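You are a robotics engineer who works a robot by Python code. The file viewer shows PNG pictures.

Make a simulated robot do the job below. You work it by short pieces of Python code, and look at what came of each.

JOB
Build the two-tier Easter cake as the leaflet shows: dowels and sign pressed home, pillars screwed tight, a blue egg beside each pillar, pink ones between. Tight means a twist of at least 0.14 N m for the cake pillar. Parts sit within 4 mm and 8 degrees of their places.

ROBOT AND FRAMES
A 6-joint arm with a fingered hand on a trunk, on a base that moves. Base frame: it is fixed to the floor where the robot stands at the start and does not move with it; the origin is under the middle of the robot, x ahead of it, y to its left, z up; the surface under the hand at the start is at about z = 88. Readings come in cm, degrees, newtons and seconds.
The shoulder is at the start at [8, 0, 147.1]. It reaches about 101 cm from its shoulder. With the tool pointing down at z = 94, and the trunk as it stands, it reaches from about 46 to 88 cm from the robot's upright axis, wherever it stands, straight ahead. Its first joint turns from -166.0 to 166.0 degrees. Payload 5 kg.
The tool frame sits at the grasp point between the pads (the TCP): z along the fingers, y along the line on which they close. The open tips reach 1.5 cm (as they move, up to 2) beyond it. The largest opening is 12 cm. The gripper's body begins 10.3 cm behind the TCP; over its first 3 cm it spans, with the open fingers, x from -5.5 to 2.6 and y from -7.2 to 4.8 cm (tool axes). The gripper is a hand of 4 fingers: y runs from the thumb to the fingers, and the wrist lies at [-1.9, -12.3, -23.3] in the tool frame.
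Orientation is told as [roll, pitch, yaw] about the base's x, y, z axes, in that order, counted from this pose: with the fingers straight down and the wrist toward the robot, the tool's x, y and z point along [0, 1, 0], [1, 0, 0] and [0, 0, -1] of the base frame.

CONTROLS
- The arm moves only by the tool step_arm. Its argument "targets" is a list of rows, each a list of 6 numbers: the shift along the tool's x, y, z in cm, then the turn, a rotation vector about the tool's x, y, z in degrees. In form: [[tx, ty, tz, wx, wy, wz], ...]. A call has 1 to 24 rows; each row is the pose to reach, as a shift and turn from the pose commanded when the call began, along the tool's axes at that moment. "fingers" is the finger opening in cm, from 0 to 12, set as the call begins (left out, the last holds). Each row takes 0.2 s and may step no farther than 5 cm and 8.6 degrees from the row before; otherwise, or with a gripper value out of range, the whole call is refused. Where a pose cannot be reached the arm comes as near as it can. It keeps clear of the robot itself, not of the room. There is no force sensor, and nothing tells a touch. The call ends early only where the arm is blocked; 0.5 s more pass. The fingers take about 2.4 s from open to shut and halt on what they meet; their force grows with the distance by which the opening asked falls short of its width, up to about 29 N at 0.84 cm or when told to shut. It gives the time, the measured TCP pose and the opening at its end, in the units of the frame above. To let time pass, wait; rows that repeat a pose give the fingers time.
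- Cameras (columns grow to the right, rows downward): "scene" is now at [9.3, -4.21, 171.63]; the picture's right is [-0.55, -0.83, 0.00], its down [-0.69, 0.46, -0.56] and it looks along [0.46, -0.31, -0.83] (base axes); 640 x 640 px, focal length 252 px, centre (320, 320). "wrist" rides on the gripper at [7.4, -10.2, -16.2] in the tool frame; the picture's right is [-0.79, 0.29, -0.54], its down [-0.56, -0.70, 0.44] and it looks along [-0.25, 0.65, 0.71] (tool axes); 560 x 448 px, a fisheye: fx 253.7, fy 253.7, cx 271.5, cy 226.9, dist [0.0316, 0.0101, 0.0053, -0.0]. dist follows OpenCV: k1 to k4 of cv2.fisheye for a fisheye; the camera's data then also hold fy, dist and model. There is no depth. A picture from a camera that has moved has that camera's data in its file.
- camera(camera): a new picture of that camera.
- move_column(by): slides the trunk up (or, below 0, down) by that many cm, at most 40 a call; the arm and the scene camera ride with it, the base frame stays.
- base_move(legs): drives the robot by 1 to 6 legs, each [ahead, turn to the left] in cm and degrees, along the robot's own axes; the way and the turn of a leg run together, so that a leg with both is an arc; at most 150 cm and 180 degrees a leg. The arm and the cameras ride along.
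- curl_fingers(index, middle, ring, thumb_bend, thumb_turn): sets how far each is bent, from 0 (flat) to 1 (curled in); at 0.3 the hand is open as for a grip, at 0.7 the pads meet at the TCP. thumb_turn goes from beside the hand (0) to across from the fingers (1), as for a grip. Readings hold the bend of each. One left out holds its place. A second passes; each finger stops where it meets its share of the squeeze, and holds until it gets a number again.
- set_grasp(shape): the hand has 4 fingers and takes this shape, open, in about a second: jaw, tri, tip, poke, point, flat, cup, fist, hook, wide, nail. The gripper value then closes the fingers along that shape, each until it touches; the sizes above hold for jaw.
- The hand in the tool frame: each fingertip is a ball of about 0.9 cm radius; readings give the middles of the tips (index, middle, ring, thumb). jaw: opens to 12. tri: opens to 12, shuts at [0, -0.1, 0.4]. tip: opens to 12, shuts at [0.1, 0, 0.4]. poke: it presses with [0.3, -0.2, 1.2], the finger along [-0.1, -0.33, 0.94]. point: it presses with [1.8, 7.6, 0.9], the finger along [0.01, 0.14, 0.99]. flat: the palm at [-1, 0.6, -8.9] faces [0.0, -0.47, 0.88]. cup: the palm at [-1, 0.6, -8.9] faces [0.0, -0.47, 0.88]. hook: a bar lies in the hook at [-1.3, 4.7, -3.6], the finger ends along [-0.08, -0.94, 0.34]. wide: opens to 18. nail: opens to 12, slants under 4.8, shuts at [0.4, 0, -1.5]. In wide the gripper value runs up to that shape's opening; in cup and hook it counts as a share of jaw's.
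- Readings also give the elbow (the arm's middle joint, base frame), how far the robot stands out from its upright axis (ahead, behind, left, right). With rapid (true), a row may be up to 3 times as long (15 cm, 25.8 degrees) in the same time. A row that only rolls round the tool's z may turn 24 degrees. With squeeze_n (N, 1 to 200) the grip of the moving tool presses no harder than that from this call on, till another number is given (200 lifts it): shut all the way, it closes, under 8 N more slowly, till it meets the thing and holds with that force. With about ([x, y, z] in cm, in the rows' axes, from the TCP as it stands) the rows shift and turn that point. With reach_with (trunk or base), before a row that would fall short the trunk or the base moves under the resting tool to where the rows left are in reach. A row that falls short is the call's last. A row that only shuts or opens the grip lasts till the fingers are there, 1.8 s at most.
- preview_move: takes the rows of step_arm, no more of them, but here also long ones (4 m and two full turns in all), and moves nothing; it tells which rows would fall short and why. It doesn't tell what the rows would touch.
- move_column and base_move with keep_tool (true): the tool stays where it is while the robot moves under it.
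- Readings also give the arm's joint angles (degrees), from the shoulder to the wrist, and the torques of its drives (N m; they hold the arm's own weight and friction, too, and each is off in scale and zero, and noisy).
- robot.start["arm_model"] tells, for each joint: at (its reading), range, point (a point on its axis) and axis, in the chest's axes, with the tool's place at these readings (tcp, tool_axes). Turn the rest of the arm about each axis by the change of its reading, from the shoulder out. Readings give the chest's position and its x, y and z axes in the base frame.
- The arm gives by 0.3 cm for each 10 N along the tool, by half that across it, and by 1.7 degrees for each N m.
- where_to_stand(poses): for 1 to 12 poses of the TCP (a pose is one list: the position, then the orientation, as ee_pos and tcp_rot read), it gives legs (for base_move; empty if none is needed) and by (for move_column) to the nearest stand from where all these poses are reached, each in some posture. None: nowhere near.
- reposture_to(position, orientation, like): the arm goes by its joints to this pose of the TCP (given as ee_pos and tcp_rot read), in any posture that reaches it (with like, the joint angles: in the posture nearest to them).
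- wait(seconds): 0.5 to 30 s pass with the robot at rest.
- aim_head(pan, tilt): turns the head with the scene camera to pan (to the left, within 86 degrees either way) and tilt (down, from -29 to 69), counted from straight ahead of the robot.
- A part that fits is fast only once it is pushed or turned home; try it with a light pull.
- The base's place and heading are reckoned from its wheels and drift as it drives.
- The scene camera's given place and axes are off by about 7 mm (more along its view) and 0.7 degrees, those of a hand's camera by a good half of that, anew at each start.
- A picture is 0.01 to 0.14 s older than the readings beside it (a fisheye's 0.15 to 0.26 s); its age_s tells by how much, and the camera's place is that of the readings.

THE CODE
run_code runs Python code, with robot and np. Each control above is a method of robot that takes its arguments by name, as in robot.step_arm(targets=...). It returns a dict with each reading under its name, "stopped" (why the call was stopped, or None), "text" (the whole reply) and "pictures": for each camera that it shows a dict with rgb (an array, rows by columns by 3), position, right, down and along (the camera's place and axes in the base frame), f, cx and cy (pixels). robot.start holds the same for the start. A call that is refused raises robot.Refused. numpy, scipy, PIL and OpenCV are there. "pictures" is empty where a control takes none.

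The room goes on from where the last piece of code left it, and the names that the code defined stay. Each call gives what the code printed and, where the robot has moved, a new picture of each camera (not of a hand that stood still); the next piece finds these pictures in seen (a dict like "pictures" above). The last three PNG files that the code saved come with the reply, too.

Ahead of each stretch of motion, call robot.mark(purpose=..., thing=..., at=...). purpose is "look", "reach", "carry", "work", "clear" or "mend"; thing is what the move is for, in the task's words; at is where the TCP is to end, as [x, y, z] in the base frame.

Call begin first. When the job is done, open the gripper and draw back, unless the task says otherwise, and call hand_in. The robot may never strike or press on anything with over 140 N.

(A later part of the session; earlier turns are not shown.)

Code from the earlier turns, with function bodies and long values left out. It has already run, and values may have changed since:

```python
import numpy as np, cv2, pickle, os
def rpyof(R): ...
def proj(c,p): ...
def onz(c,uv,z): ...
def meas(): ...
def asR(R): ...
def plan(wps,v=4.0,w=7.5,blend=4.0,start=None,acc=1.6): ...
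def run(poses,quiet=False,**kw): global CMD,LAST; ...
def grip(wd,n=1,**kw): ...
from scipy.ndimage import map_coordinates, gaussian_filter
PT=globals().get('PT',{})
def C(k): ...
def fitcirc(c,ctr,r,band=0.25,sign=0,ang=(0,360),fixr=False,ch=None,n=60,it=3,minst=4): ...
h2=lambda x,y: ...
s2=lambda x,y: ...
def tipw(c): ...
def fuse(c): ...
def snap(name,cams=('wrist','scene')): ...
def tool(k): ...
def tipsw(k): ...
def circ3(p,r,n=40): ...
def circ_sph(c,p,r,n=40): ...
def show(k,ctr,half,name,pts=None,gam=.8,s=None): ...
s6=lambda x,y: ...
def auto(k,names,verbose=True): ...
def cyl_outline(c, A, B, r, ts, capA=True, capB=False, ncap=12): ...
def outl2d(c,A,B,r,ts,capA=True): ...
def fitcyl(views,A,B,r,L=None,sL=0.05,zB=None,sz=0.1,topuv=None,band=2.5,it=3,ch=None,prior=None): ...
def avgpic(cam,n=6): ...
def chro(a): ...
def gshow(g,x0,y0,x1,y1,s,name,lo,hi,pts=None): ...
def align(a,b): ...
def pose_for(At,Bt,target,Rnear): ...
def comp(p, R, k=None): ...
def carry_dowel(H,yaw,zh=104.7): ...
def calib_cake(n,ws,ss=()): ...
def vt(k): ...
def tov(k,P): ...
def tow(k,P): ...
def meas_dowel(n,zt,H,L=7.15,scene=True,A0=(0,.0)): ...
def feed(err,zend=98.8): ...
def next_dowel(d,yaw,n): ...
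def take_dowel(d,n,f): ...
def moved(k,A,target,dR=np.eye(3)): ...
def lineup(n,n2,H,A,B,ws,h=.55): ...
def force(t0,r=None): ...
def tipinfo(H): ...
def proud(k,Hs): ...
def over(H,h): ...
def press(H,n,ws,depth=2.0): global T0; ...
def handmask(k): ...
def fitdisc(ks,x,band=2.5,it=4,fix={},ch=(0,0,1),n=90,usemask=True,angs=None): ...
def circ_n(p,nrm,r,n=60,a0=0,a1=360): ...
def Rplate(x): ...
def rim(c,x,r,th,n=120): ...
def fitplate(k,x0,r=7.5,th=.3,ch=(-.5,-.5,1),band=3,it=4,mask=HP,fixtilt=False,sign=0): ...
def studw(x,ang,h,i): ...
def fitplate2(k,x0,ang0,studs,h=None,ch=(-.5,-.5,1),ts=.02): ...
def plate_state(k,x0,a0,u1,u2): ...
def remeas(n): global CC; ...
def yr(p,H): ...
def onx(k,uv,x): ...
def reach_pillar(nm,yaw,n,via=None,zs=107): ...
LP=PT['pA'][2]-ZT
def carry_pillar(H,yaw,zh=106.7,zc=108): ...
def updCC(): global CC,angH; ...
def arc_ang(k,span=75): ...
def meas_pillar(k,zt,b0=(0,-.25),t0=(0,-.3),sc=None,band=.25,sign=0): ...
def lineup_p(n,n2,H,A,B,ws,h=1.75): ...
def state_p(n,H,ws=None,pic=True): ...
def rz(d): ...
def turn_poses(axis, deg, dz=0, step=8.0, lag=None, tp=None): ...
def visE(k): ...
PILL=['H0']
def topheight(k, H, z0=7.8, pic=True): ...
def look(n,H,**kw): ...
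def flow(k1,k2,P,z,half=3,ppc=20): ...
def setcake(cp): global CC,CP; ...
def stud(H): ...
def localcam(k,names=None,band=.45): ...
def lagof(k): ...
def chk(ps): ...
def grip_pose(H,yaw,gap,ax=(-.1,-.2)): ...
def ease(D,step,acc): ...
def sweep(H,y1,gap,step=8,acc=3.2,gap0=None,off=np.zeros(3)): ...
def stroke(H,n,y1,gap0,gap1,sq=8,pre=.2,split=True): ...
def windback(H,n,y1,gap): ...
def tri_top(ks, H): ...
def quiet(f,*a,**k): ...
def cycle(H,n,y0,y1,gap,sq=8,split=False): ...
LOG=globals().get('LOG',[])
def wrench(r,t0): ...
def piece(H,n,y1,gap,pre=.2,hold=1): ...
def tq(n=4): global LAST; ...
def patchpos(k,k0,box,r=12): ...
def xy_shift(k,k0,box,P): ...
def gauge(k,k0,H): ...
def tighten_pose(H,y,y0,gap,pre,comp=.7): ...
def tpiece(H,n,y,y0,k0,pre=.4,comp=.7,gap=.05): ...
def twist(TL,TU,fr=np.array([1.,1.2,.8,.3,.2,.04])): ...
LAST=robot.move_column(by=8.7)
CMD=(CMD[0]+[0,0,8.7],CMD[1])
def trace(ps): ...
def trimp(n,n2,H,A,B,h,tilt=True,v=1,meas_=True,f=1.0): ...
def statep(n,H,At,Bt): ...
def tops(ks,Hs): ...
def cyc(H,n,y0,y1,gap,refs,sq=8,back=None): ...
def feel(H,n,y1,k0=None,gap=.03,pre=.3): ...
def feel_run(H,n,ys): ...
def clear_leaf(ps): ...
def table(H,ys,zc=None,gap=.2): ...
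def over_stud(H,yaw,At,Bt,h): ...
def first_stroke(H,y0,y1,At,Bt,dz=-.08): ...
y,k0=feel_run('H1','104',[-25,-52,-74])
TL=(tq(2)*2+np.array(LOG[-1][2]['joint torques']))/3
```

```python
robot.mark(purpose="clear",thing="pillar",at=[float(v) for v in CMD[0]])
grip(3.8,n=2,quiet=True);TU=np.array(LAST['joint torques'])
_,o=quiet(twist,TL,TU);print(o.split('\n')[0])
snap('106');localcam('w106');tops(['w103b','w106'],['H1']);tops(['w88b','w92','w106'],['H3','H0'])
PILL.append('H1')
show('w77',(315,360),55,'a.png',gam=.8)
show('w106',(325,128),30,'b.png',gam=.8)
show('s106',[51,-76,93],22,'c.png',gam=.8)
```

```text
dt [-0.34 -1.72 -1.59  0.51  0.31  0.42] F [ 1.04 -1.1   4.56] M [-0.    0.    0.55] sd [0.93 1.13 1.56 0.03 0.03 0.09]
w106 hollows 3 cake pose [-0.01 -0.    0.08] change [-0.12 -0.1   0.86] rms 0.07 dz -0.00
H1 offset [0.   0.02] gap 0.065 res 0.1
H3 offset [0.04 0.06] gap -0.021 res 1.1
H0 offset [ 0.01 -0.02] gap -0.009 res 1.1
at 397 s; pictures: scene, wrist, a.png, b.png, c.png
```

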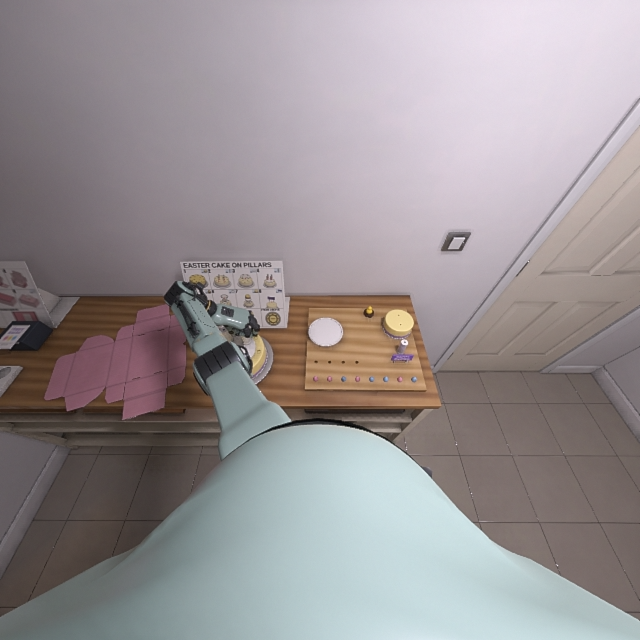

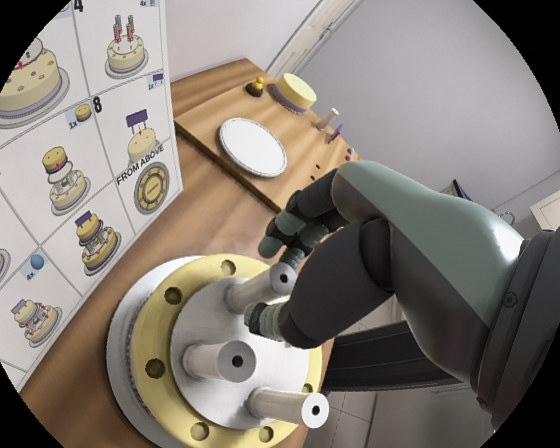

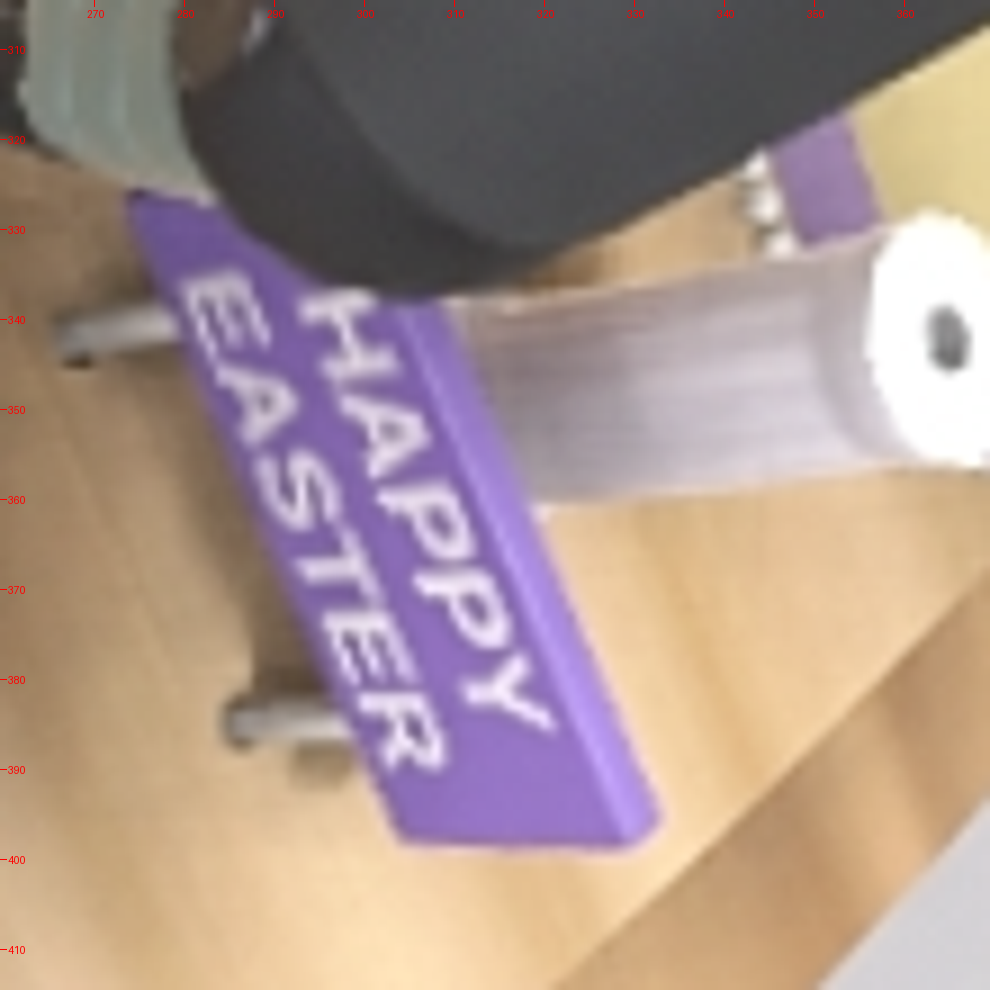

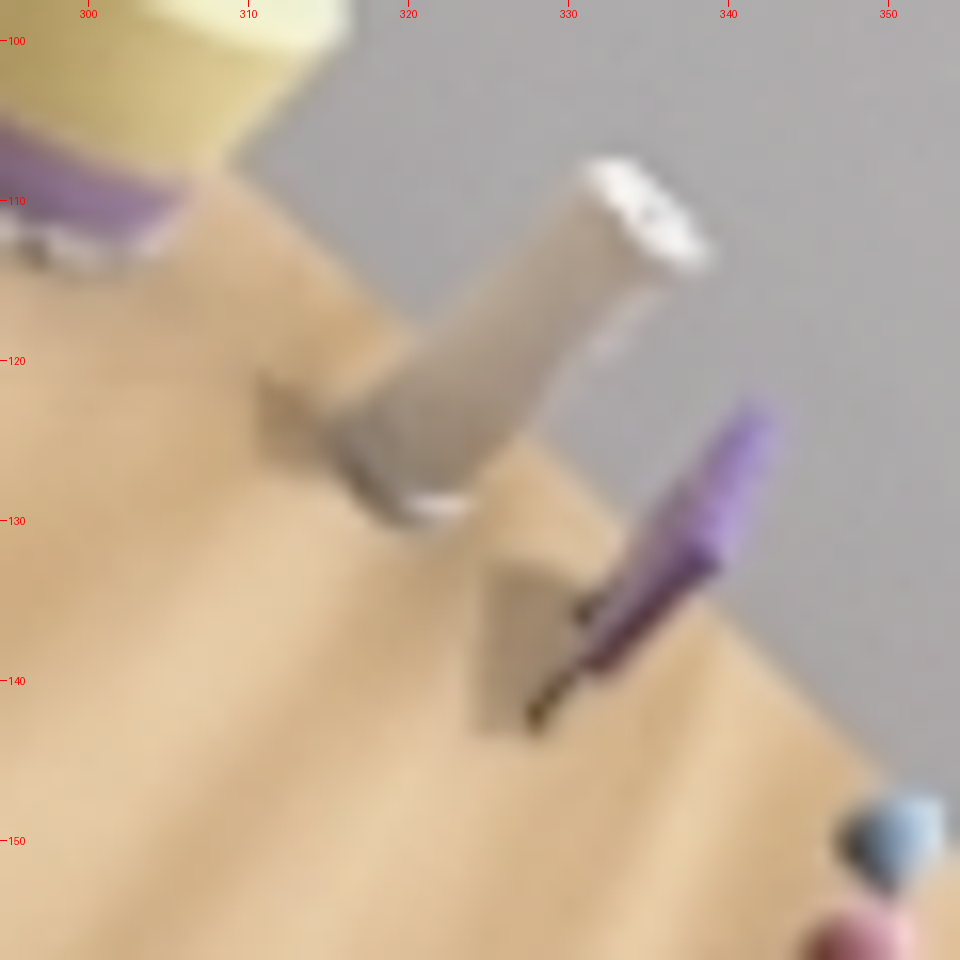

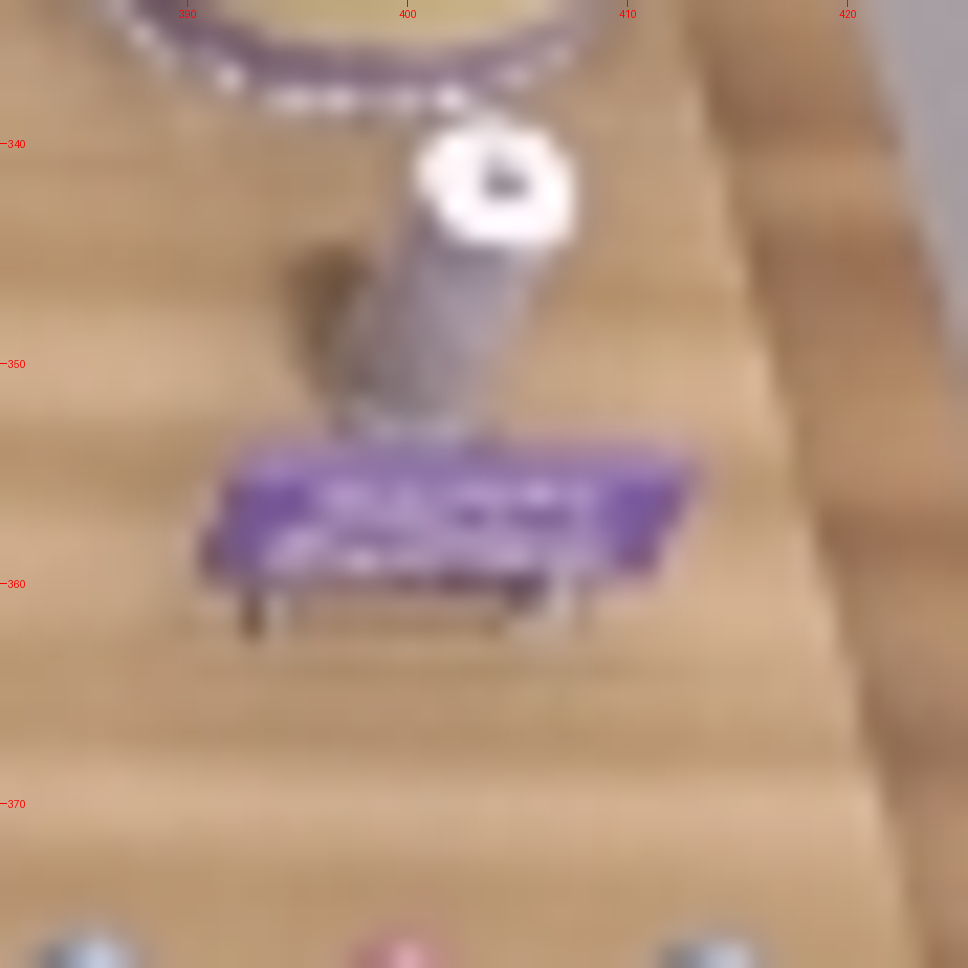

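```python
yaw=-90
tgt=PT['pC']-asR(yaw)@np.array([0,.15,0]);tgt[2]=PT['pC'][2]-.72
s=CMD[0];y0=rpyof(CMD[1])[2]
wp=[([s[0]-.3,s[1]-.3,109],y0+1,3),([tgt[0]+.5,tgt[1]+4,106],yaw),([tgt[0],tgt[1],101.5],yaw),(tgt,yaw,2.2)]
ps=plan(wp);ok=chk(ps);clear_leaf(ps)
if ok:
    robot.mark(purpose="reach",thing="pillar",at=[float(v) for v in tgt])
    run(ps+ps[-1:],fingers=4.2)
    snap('107');k='w107'
    f=fitcirc(C(k),PT['pC'],.37,band=.25,sign=1,it=4);f2=fitcirc(C(k),f['c'],1.32,band=.15,it=3,fixr=True,minst=2);print(f['r'],f['mad'],'vt',tov(k,f['c']),tov(k,f2['c']),'pred',tov(k,PT['pC']))
    show(k,(270,290),65,'a.png',pts=[circ3(PT['pC'],1.32),f['e']],gam=.9)
else: trace(ps)
```

```text
rows 21 err 1.50 step 9 margin 0 [ 22.  27.   0.  67. -33. -77.  64.]
leaflet [21.9  20.33 21.24 20.43 28.17 30.67 23.69 33.66]
[ 63.54 -15.1  105.17] -93 [ -37.   49.   42.  -32. -110.  117.] 0.00
[ 63.35 -15.53 107.83] -92 [ -37.   47.   49.  -34. -114.  113.] 0.00
[ 62.87 -18.59 108.83] -92 [ -35.   44.   56.  -36. -115.  108.] 1.10
[ 62.34 -22.53 108.62] -92 [ -32.   39.   66.  -38. -115.  102.] 1.50
[ 61.81 -26.48 108.41] -92 [ -29.   35.   73.  -39. -115.   98.] 1.47
[ 61.27 -30.42 108.2 ] -91 [ -26.   32.   78.  -40. -115.   93.] 1.17
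[ 60.74 -34.36 107.99] -91 [ -22.   29.   82.  -40. -115.   89.] 0.69
[ 60.2  -38.3  107.78] -91 [ -18.   28.   84.  -40. -115.   85.] 0.05
[ 59.67 -42.24 107.58] -91 [ -14.   26.   87.  -40. -113.   82.] 0.00
[ 59.14 -46.18 107.37] -91 [ -10.   25.   89.  -40. -111.   78.] 0.00
[ 58.6  -50.13 107.16] -91 [  -6.   24.   90.  -39. -109.   75.] 0.00
[ 58.07 -54.07 106.95] -91 [  -1.   24.   91.  -39. -106.   71.] 0.00
[ 57.53 -58.01 106.74] -90 [   3.   23.   90.  -38. -103.   68.] 0.00
[ 57.   -61.95 106.53] -90 [   7.   24.   90.  -36. -100.   65.] 0.00
[ 56.47 -65.89 106.32] -90 [ 11.  24.  88. -35. -97.  62.] 0.00
[ 55.93 -69.83 106.08] -90 [ 16.  25.  86. -34. -94.  60.] 0.00
[ 55.47 -73.36 104.42] -90 [ 19.  26.  81. -33. -89.  59.] 0.00
[ 55.21 -75.41 101.83] -90 [ 21.  27.  76. -32. -84.  60.] 0.00
[ 55.14 -76.    99.69] -90 [ 22.  27.  73. -32. -81.  61.] 0.00
[ 55.13 -76.03  97.53] -90 [ 22.  27.  69. -33. -78.  63.] 0.00
[ 55.13 -76.03  96.44] -90 [ 22.  27.  67. -33. -77.  64.] 0.00
at 397 s; pictures: none, as the robot has not moved
```

```python
yaw=-70
tgt=PT['pC']-asR(yaw)@np.array([0,.15,0]);tgt[2]=PT['pC'][2]-.72
wp=[([s[0]-.1,s[1]-.1,108.5],y0+8,3),([61.5,-26,108.5],-72),([tgt[0]+.5,tgt[1]+4,106],yaw),([tgt[0],tgt[1],101.5],yaw),(tgt,yaw,2.2)]
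ps=plan(wp,blend=2.5);ok=chk(ps);clear_leaf(ps)
if ok:
    robot.mark(purpose="reach",thing="pillar",at=[float(v) for v in tgt])
    run(ps+ps[-1:],fingers=4.2)
    snap('107');k='w107'
    f=fitcirc(C(k),PT['pC'],.37,band=.25,sign=1,it=4);f2=fitcirc(C(k),f['c'],1.32,band=.15,it=3,fixr=True,minst=2);print(f['r'],f['mad'],'vt',tov(k,f['c']),tov(k,f2['c']),'pred',tov(k,PT['pC']))
    show(k,(270,290),65,'a.png',pts=[circ3(PT['pC'],1.32),f['e']],gam=.9)
else: trace(ps)
```

```text
rows 21 err 0.00 step 12 margin 1 [ 25.  22.   0.  75. -23. -68.  41.]
leaflet [22.2  20.09 21.36 20.22 27.97 30.83 23.89 33.98]
[ 63.59 -15.05 105.17] -91 [ -38.   48.   44.  -33. -109.  115.] 0.00
[ 63.47 -15.47 107.67] -86 [ -38.   45.   54.  -36. -113.  106.] 0.00
[ 62.87 -18.6  108.5 ] -81 [ -36.   39.   66.  -38. -114.   96.] 0.00
[ 62.15 -22.52 108.5 ] -76 [ -33.   34.   76.  -40. -113.   87.] 0.00
[ 61.47 -26.44 108.45] -72 [ -29.   29.   84.  -40. -111.   79.] 0.00
[ 60.94 -30.39 108.26] -72 [ -26.   26.   88.  -40. -110.   75.] 0.00
[ 60.43 -34.34 108.05] -72 [ -22.   24.   92.  -39. -108.   71.] 0.00
[ 59.92 -38.29 107.83] -71 [ -18.   22.   95.  -38. -106.   68.] 0.00
[ 59.41 -42.24 107.62] -71 [ -13.   20.   97.  -37. -104.   64.] 0.00
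[ 58.91 -46.19 107.4 ] -71 [  -9.   19.   98.  -36. -102.   60.] 0.00
[ 58.4  -50.13 107.19] -71 [  -4.   18.   99.  -34. -100.   57.] 0.00
[ 57.89 -54.08 106.98] -71 [  1.  18.  99. -33. -97.  53.] 0.00
[ 57.38 -58.03 106.76] -71 [  5.  18.  98. -31. -94.  50.] 0.00
[ 56.88 -61.98 106.55] -70 [ 10.  19.  97. -29. -92.  46.] 0.00
[ 56.37 -65.93 106.33] -70 [ 15.  20.  95. -27. -89.  43.] 0.00
[ 55.86 -69.88 106.11] -70 [ 19.  21.  93. -25. -86.  40.] 0.00
[ 55.41 -73.39 104.46] -70 [ 23.  22.  88. -23. -81.  38.] 0.00
[ 55.16 -75.42 101.83] -70 [ 25.  23.  83. -23. -76.  38.] 0.00
[ 55.09 -76.01  99.69] -70 [ 25.  23.  80. -23. -73.  39.] 0.00
[ 55.08 -76.04  97.53] -70 [ 25.  22.  76. -23. -69.  40.] 0.00
[ 55.08 -76.04  96.44] -70 [ 25.  22.  75. -23. -68.  41.] 0.00
at 397 s; pictures: none, as the robot has not moved
```

```python
wp=[([s[0]-.05,s[1]-.1,107.8],y0+10,3),([62,-24,107.8],-70),([tgt[0]+.5,tgt[1]+4,105.5],yaw),([tgt[0],tgt[1],101.5],yaw),(tgt,yaw,2.2)]
ps=plan(wp,blend=2);ok=chk(ps);print([p for p,R in ps[:4]])
if ok:
    robot.mark(purpose="reach",thing="pillar",at=[float(v) for v in tgt])
    run(ps+ps[-1:],fingers=4.2)
    snap('107');k='w107'
    f=fitcirc(C(k),PT['pC'],.37,band=.25,sign=1,it=4);f2=fitcirc(C(k),f['c'],1.32,band=.15,it=3,fixr=True,minst=2);print(f['r'],f['mad'],'vt',tov(k,f['c']),tov(k,f2['c']),'pred',tov(k,PT['pC']))
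    show(k,(270,290),65,'a.png',pts=[circ3(PT['pC'],1.32),f['e']],gam=.9)
else: trace(ps)
```

```text
rows 22 err 0.00 step 11 margin 3 [ 25.  22.   0.  75. -23. -68.  41.]
[array([ 63.6 , -15.05, 104.78]), array([ 63.57, -15.18, 106.6 ]), array([ 63.24, -16.98, 107.8 ]), array([ 62.57, -20.75, 107.8 ])]
t 402.2 pos [55.01, -76.12, 96.48] rot [-0.1, 0.1, -69.9] w 4.33 q [25.2, 22.3, 0.0, 74.7, -23.5, -68.0, 40.8] stop None
0.3536869979443742 0.017779559094288938 vt [ 0.22 -0.31 -0.65] [ 0.21 -0.3  -0.65] pred [ 0.11 -0.11 -0.65]
at 402 s; pictures: scene, wrist, a.png
```

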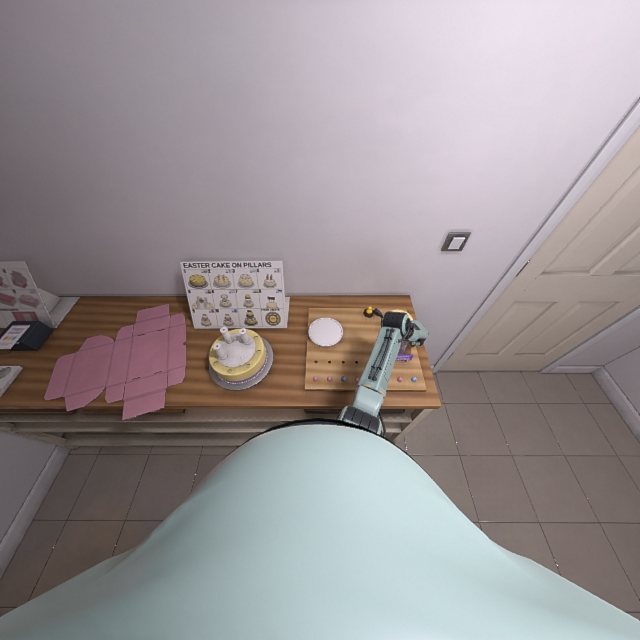

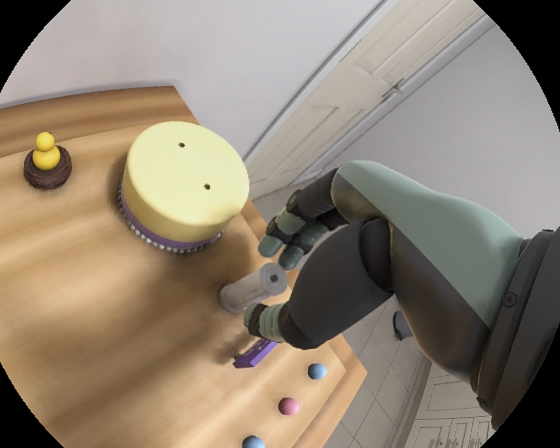

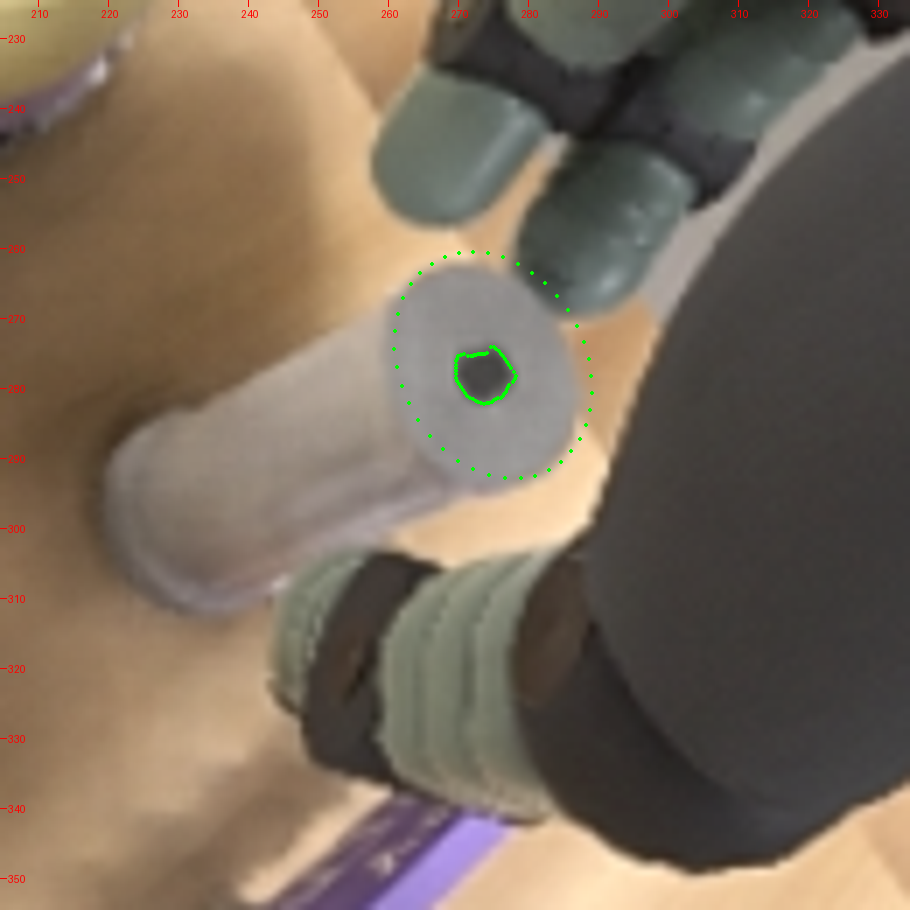

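```python
Ptop=f['c'].copy();PT['pC']=Ptop
p1=CMD[0]+CMD[1]@np.array([.24,-.22,.17])
run([(p1,CMD[1])]*2,fingers=0,squeeze_n=10,quiet=True);grip(0,n=2)
snap('108',('wrist',));zt=tov('w108',Ptop)[2];print(zt,tov('w108',Ptop))
A,B=meas_pillar('w108',zt,b0=tov('w108',Ptop)[:2],t0=(-.05,-.1),band=.14);print(LAST['fingertips'],B-A)
```

```text
t 404.2 pos [55.23, -75.81, 96.4] rot [-0.1, 0.0, -69.9] w 1.73 q [24.9, 22.2, 0.0, 74.7, -23.7, -68.0, 41.2] stop None
-0.7460082677626609 [-0.02 -0.1  -0.75]
top [-0.06 -0.25 -0.75] 0.65 0.052 [-0.25 -0.35 -0.74] 0.040 foot [ 0.03 -0.13  6.86] 0.021 60
[[1.23, 1.16, 0.52], [-1.11, 1.9, 0.49], [-3.34, -0.78, -6.61], [-0.01, -2.45, 0.28]] [-0.2   0.1   7.61]
at 404 s; pictures: scene, wrist, a.png
```

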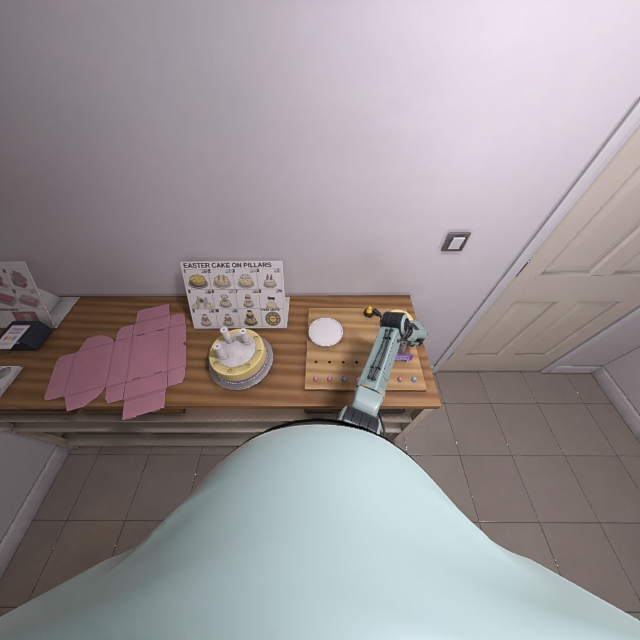

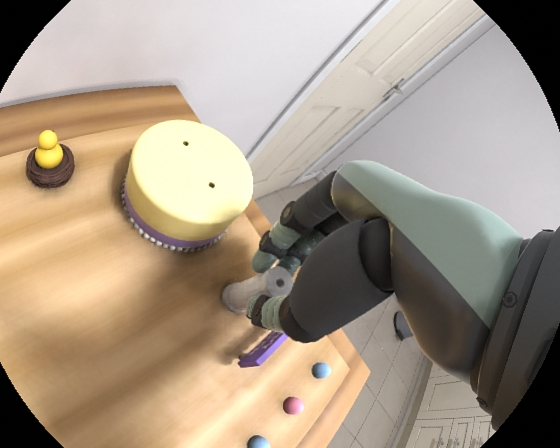

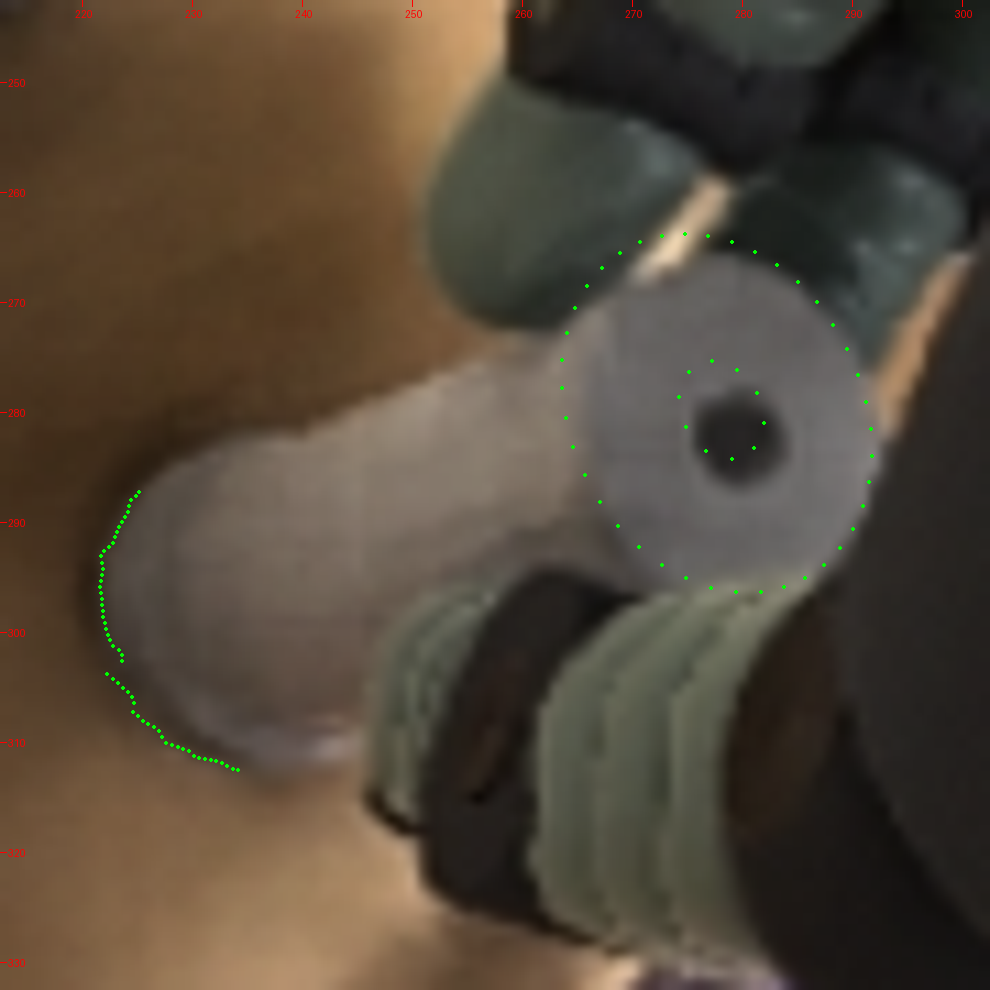

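```python
LAST=robot.wait(seconds=.8);print(LAST['fingertips'],LAST['gripper_width'],LAST['bend'])
snap('109',('wrist',))
t0=tov('w109',onz(C('w109'),(279.5,282),Ptop[2]));print(t0)
A,B=meas_pillar('w109',zt,b0=(0.03,-.13),t0=t0[:2],band=.14);print(B-A)
```

```text
[[1.09, 1.03, 0.35], [-1.13, 1.66, 0.38], [-3.24, -0.77, -7.27], [-0.02, -2.08, 0.28]] 1.6 [0.7, 0.65, 0.99, 0.63, 1.0]
[-0.33 -0.41 -0.75]
top [-0.48 -0.27 -0.75] 0.36 0.019 [-0.41 -0.25 -0.75] 0.032 foot [-0.06  0.01  6.87] 0.037 39
[-0.42  0.14  7.61]
at 405 s; pictures: scene, wrist, a.png
```

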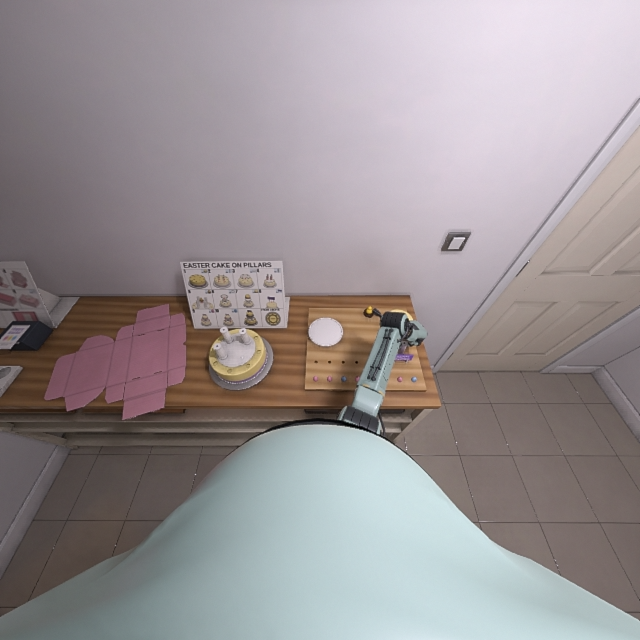

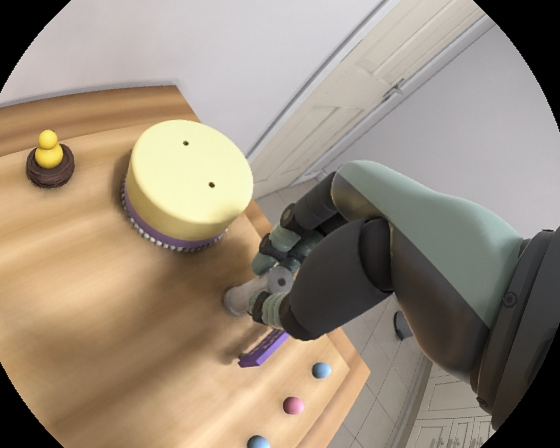

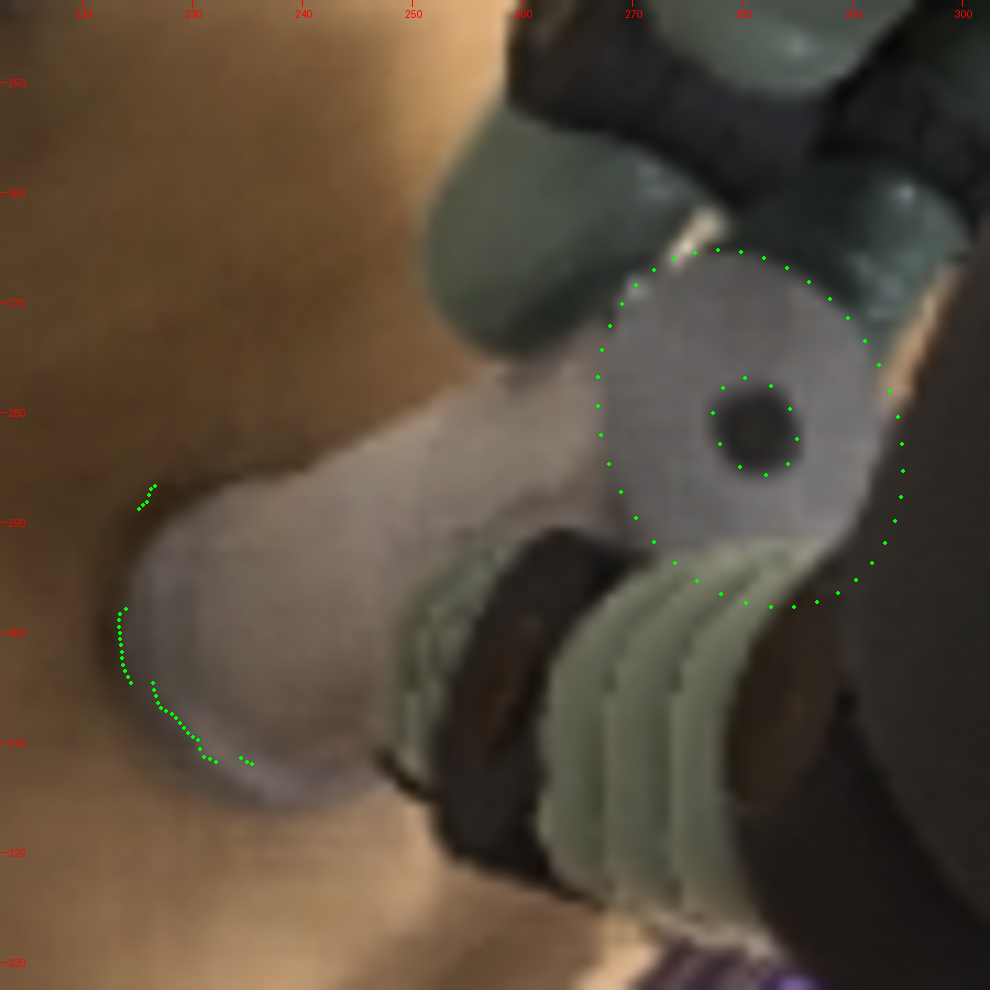

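```python
A,B=meas_pillar('w109',zt,b0=(-.27,-.38),t0=(-.45,-.26),band=.13,sign=-1);print(B-A)
At,Bt=tov('w109',A),tov('w109',B)
p,R=over_stud('H2',100,At,Bt,1.8);print(p,rpyof(R))
s=CMD[0]
wp=[([s[0],s[1],103.6],CMD[1],3),([55,-68,106.5],-50),([55.3,-43,107.2],20),([p[0]-.2,p[1]-2.5,107.3],96),(p,R,2)]
ps=plan(wp,blend=3);ok=chk(ps);clear_leaf(ps);trace(ps)
```

```text
top [-0.48 -0.27 -0.75] 0.36 0.019 [-0.41 -0.25 -0.75] 0.032 foot [-0.27 -0.26  6.87] 0.025 40
[-0.13 -0.04  7.61]
[ 55.68 -13.44 106.12] [ -1.31   0.05 100.  ]
rows 28 err 0.00 step 7 margin 10 [ -19.   29.    0.   81.   38. -103.  -78.]
leaflet [38.52 22.62 27.02 26.72 23.03 26.65 33.22 34.12]
[ 55.23 -75.75  97.52] -70 [ 25.  22.  76. -23. -70.  41.] 0.00
[ 55.23 -75.75 100.17] -70 [ 25.  23.  80. -23. -74.  39.] 0.00
[ 55.21 -75.14 102.99] -70 [ 24.  23.  85. -23. -78.  37.] 0.00
[ 55.16 -73.27 104.52] -64 [ 24.  21.  90. -19. -79.  31.] 0.00
[ 55.07 -70.45 105.58] -56 [ 23.  18.  96. -16. -81.  24.] 0.00
[ 55.03 -67.6  106.32] -49 [ 22.  16. 100. -12. -82.  18.] 0.00
[ 55.04 -65.03 106.58] -42 [ 21.  15. 103.  -8. -82.  12.] 0.00
[ 55.07 -62.41 106.66] -34 [ 20.  13. 106.  -4. -82.   6.] 0.00
[ 55.1  -59.8  106.73] -27 [ 19.  12. 108.  -1. -82.   1.] 0.00
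[ 55.13 -57.18 106.8 ] -20 [ 18.  11. 109.   3. -83.  -5.] 0.00
[ 55.16 -54.57 106.88] -12 [ 17.  10. 110.   7. -84. -10.] 0.00
[ 55.19 -51.95 106.95] -5 [ 16.  10. 111.  10. -85. -15.] 0.00
[ 55.22 -49.34 107.02] 2 [ 14.  10. 111.  14. -86. -20.] 0.00
[ 55.26 -46.73 107.1 ] 10 [ 13.  10. 111.  17. -88. -25.] 0.00
[ 55.29 -44.11 107.16] 17 [ 11.  10. 111.  20. -89. -29.] 0.00
[ 55.31 -41.5  107.2 ] 24 [  9.  11. 110.  23. -91. -34.] 0.00
[ 55.33 -38.9  107.22] 32 [  7.  11. 109.  25. -92. -38.] 0.00
[ 55.35 -36.29 107.22] 39 [  5.  12. 108.  28. -94. -42.] 0.00
[ 55.36 -33.68 107.23] 46 [  2.  14. 106.  30. -96. -46.] 0.00
[ 55.38 -31.08 107.24] 53 [ -0.  15. 104.  32. -97. -50.] 0.00
[ 55.4  -28.47 107.25] 61 [ -3.  17. 102.  34. -99. -54.] 0.00
[ 55.42 -25.86 107.26] 68 [  -6.   19.   99.   35. -100.  -58.] 0.00
[ 55.43 -23.26 107.27] 75 [  -8.   21.   96.   36. -102.  -62.] 0.00
[ 55.45 -20.65 107.28] 83 [ -11.   23.   92.   37. -103.  -66.] 0.00
[ 55.47 -18.06 107.29] 90 [ -14.   25.   88.   38. -105.  -70.] 0.00
[ 55.5  -16.14 107.19] 96 [ -16.   27.   84.   39. -105.  -74.] 0.00
[ 55.61 -14.39 106.57] 98 [ -18.   28.   82.   38. -104.  -76.] 0.00
[ 55.68 -13.44 106.12] 100 [ -19.   29.   81.   38. -103.  -78.] 0.00
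at 405 s; pictures: a.png
```

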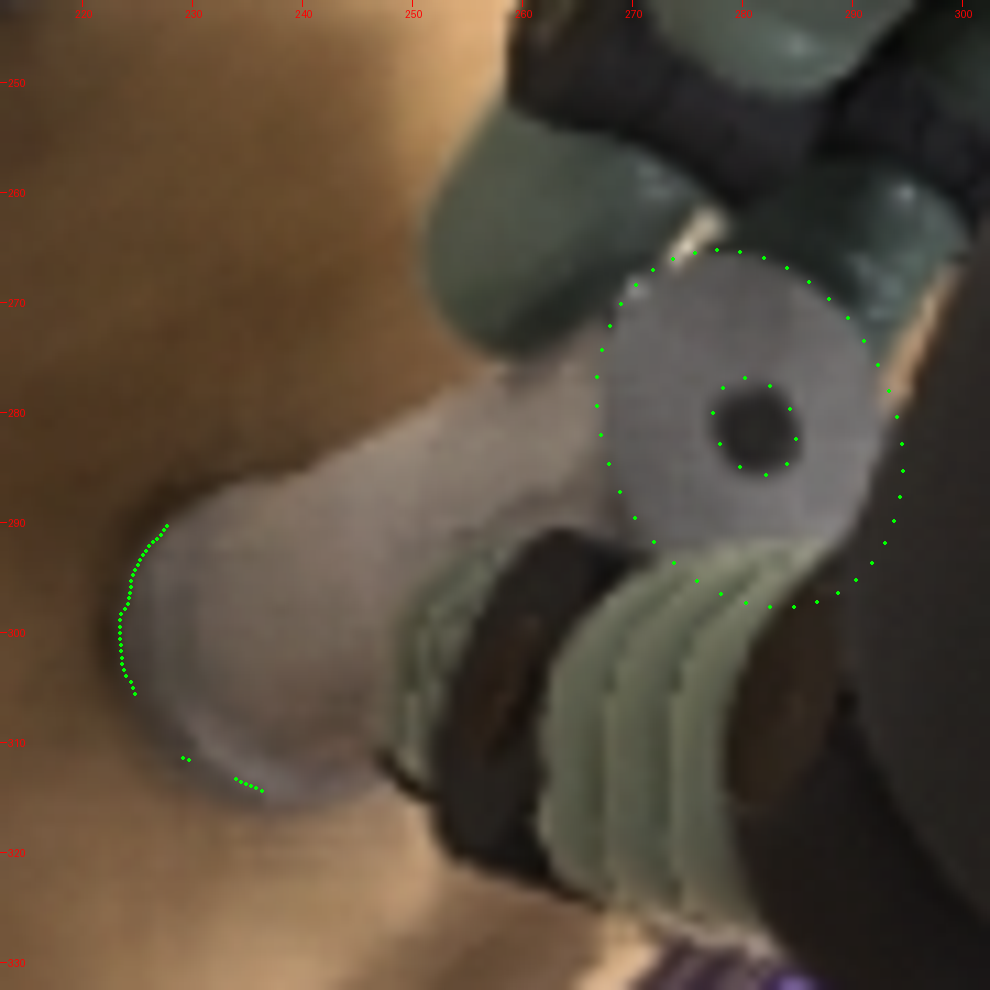

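```python
def foot2(k,zt,b0,r=1.43,th=.4,R_=.45):
    # grid search: both rims of the flange at once
    c=C(k);img=cv2.GaussianBlur(c['rgb'].astype(np.float32),(0,0),.5);a0,a1=arc_ang(k,100);a=np.radians(np.linspace(a0,a1,70));D=np.stack([np.cos(a),np.sin(a),0*a],1)
    am=np.abs(a-np.radians(a0+100))<np.radians(70)
    def sc(b,hh,m):
        ctr=tow(k,[b[0],b[1],zt+LP-hh]);u0=proj(c,ctr+D[m]*(r-.05));u1=proj(c,ctr+D[m]*(r+.05))
        f=lambda u:np.stack([map_coordinates(img[...,i],[u[:,1],u[:,0]],order=1) for i in range(3)],1)
        return np.sqrt(np.linalg.norm(f(u1)-f(u0),axis=1)).mean()
    G=np.arange(-R_,R_+.01,.03);S=np.array([[sc((b0[0]+x,b0[1]+y),0,am)+sc((b0[0]+x,b0[1]+y),th,np.ones(70,bool)) for y in G] for x in G])
    i,j=np.unravel_index(S.argmax(),S.shape);return np.array([b0[0]+G[i],b0[1]+G[j]]),S.max()
for th in [.3,.4,.5]:
    print(th,[(k,np.round(foot2(k,z,(-.1,-.2),th=th)[0],2).tolist()) for k,z in [('w77',-.89),('w78',-.89),('w79',-.89),('w81',-.89),('w94',-.78),('w95',-.78),('w97',-.78),('w109',-.75)]])
```

```text
0.3 [('w77', [0.08, -0.11]), ('w78', [0.11, -0.11]), ('w79', [0.14, -0.14]), ('w81', [0.14, -0.11]), ('w94', [-0.19, 0.04]), ('w95', [-0.13, -0.02]), ('w97', [-0.13, -0.02]), ('w109', [-0.28, -0.2])]
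0.4 [('w77', [0.05, -0.05]), ('w78', [0.11, -0.11]), ('w79', [0.14, -0.14]), ('w81', [0.14, -0.11]), ('w94', [-0.16, -0.17]), ('w95', [-0.13, -0.05]), ('w97', [-0.16, -0.08]), ('w109', [-0.25, -0.23])]
0.5 [('w77', [0.05, -0.05]), ('w78', [0.11, -0.08]), ('w79', [0.14, -0.14]), ('w81', [0.11, -0.08]), ('w94', [-0.19, -0.2]), ('w95', [-0.16, -0.11]), ('w97', [-0.16, -0.11]), ('w109', [-0.25, -0.23])]
at 405 s; pictures: none, as the robot has not moved
```

```python
At=np.array([-.26,-.25,At[2]])
p,R=over_stud('H2',94,At,Bt,1.8)
wp=[([s[0],s[1],103.6],CMD[1],3.5),([55,-68,106.5],-52),([55.3,-43,107.2],17),([p[0]-.2,p[1]-2.5,107.3],90),(p,R,2.4)]
ps=plan(wp,v=4.5,w=8.5,blend=3,acc=2);ok=chk(ps)
robot.mark(purpose="carry",thing="pillar",at=[float(p[0]),float(p[1]),104.3])
run(ps+ps[-1:]*(len(ps)<24));T0=np.array(LAST['joint torques'])
def statep2(n,H):
    snap(n,('wrist',));k='w'+n;localcam(k)
    c=C(k);ft=fitcirc(c,tow(k,Bt),.36,band=.22,sign=1,it=5,minst=1.5);b,sc_=foot2(k,Bt[2],At[:2],th=.5,R_=.3)
    A,B=tow(k,[*b,At[2]]),ft['c'];print('top vt',tov(k,B),'foot vt',b,'A-stud',A-stud(H),'B-A',B-A,'| carried',tow(k,At)-stud(H),'F',force(T0))
    show(k,(258,288),45,'a.png',pts=[circ3(A,1.43,24),circ3(A+[0,0,.5],1.43,24),circ3(B,1.32,20)],gam=1.2);return A,B
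A,B=statep2('110','H2')
```

```text
rows 24 err 0.00 step 8 margin 12 [ -19.   27.    0.   84.   37. -101.  -72.]
t 410.3 pos [55.56, -13.2, 105.67] rot [-1.1, 0.4, 94.0] w 1.35 q [-19.2, 26.8, 0.0, 83.2, 36.7, -100.4, -72.2] stop None
w110 hollows 4 cake pose [-0.07 -0.07  0.01] change [-0.05 -0.06 -0.08] rms 0.08 dz -0.04
top vt [-0.49 -0.27 -0.74] foot vt [-0.38 -0.28] A-stud [0.1  0.22 1.48] B-A [-0.07  0.05  7.61] | carried [-0.02  0.25  1.48] F [0. 0. 0.]
at 410 s; pictures: scene, wrist, a.png
```

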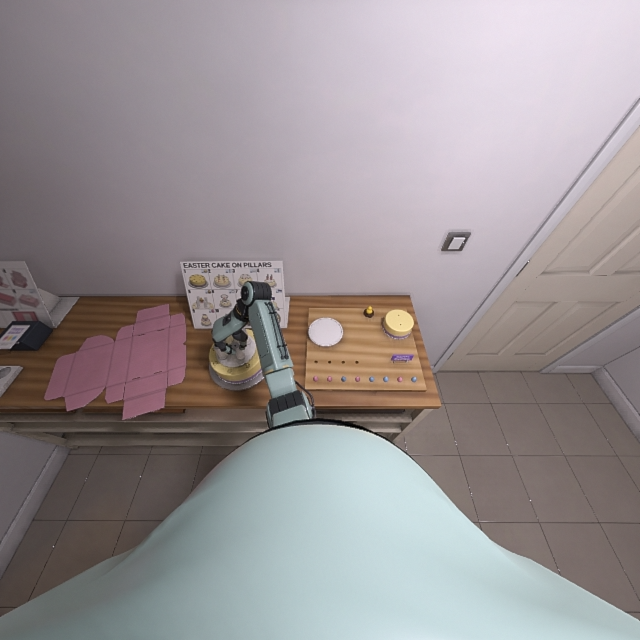

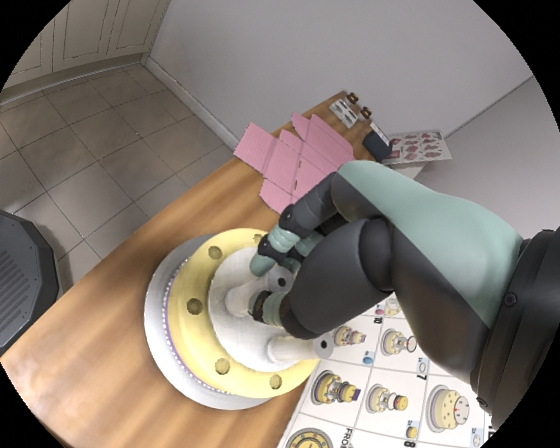

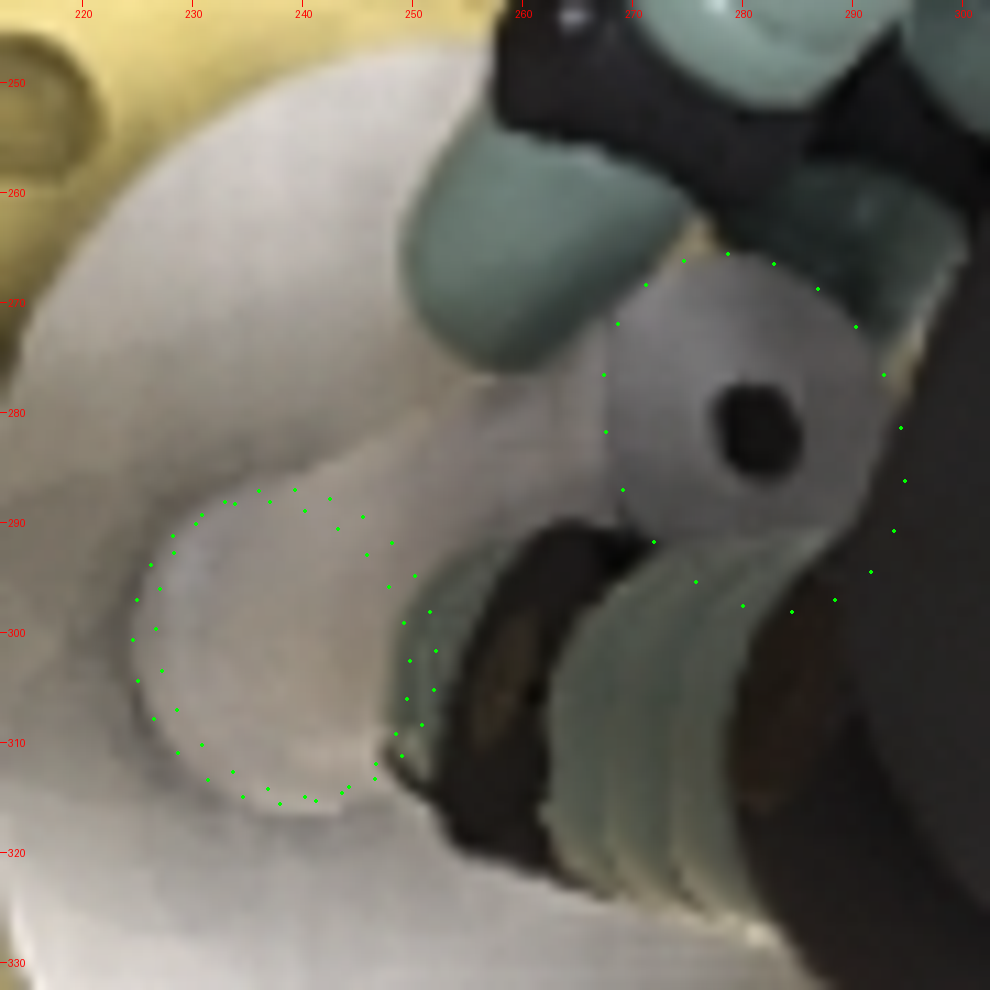

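```python
print(LAST['chest position'],CMD[0],meas()[0])
Bt=tov('w110',B);At=np.array([-.38,-.32,At[2]])
A,B=statep2('111','H2');A=tow('w111',At)
d=stud('H2')-A;d[2]=0;print(d)
p0=CMD[0].copy();run([(p0+.8*d,CMD[1])]*2+[(p0+.8*d+[0,0,-.1],CMD[1])]*2,quiet=True)
A,B=statep2('112','H2')
```

```text
[-3.82, -35.7, 155.73] [ 55.69 -13.39 106.12] [ 55.56 -13.2  105.67]
w111 hollows 4 cake pose [-0.07 -0.07 -0.  ] change [-0.01 -0.01 -0.01] rms 0.08 dz -0.05
top vt [-0.49 -0.27 -0.74] foot vt [-0.38 -0.26] A-stud [0.1  0.25 1.47] B-A [-0.07  0.03  7.61] | carried [0.11 0.19 1.47] F [0. 0. 0.]
[-0.11 -0.19  0.  ]
w112 hollows 4 cake pose [-0.04 -0.15 -0.15] change [ 0.03 -0.07 -0.15] rms 0.04 dz 0.00
top vt [-0.49 -0.27 -0.74] foot vt [-0.38 -0.26] A-stud [ 0.09 -0.    1.55] B-A [-0.08  0.03  7.61] | carried [ 0.1  -0.06  1.55] F [ 0.11  1.15 -0.86]
at 411 s; pictures: scene, wrist, a.png
```

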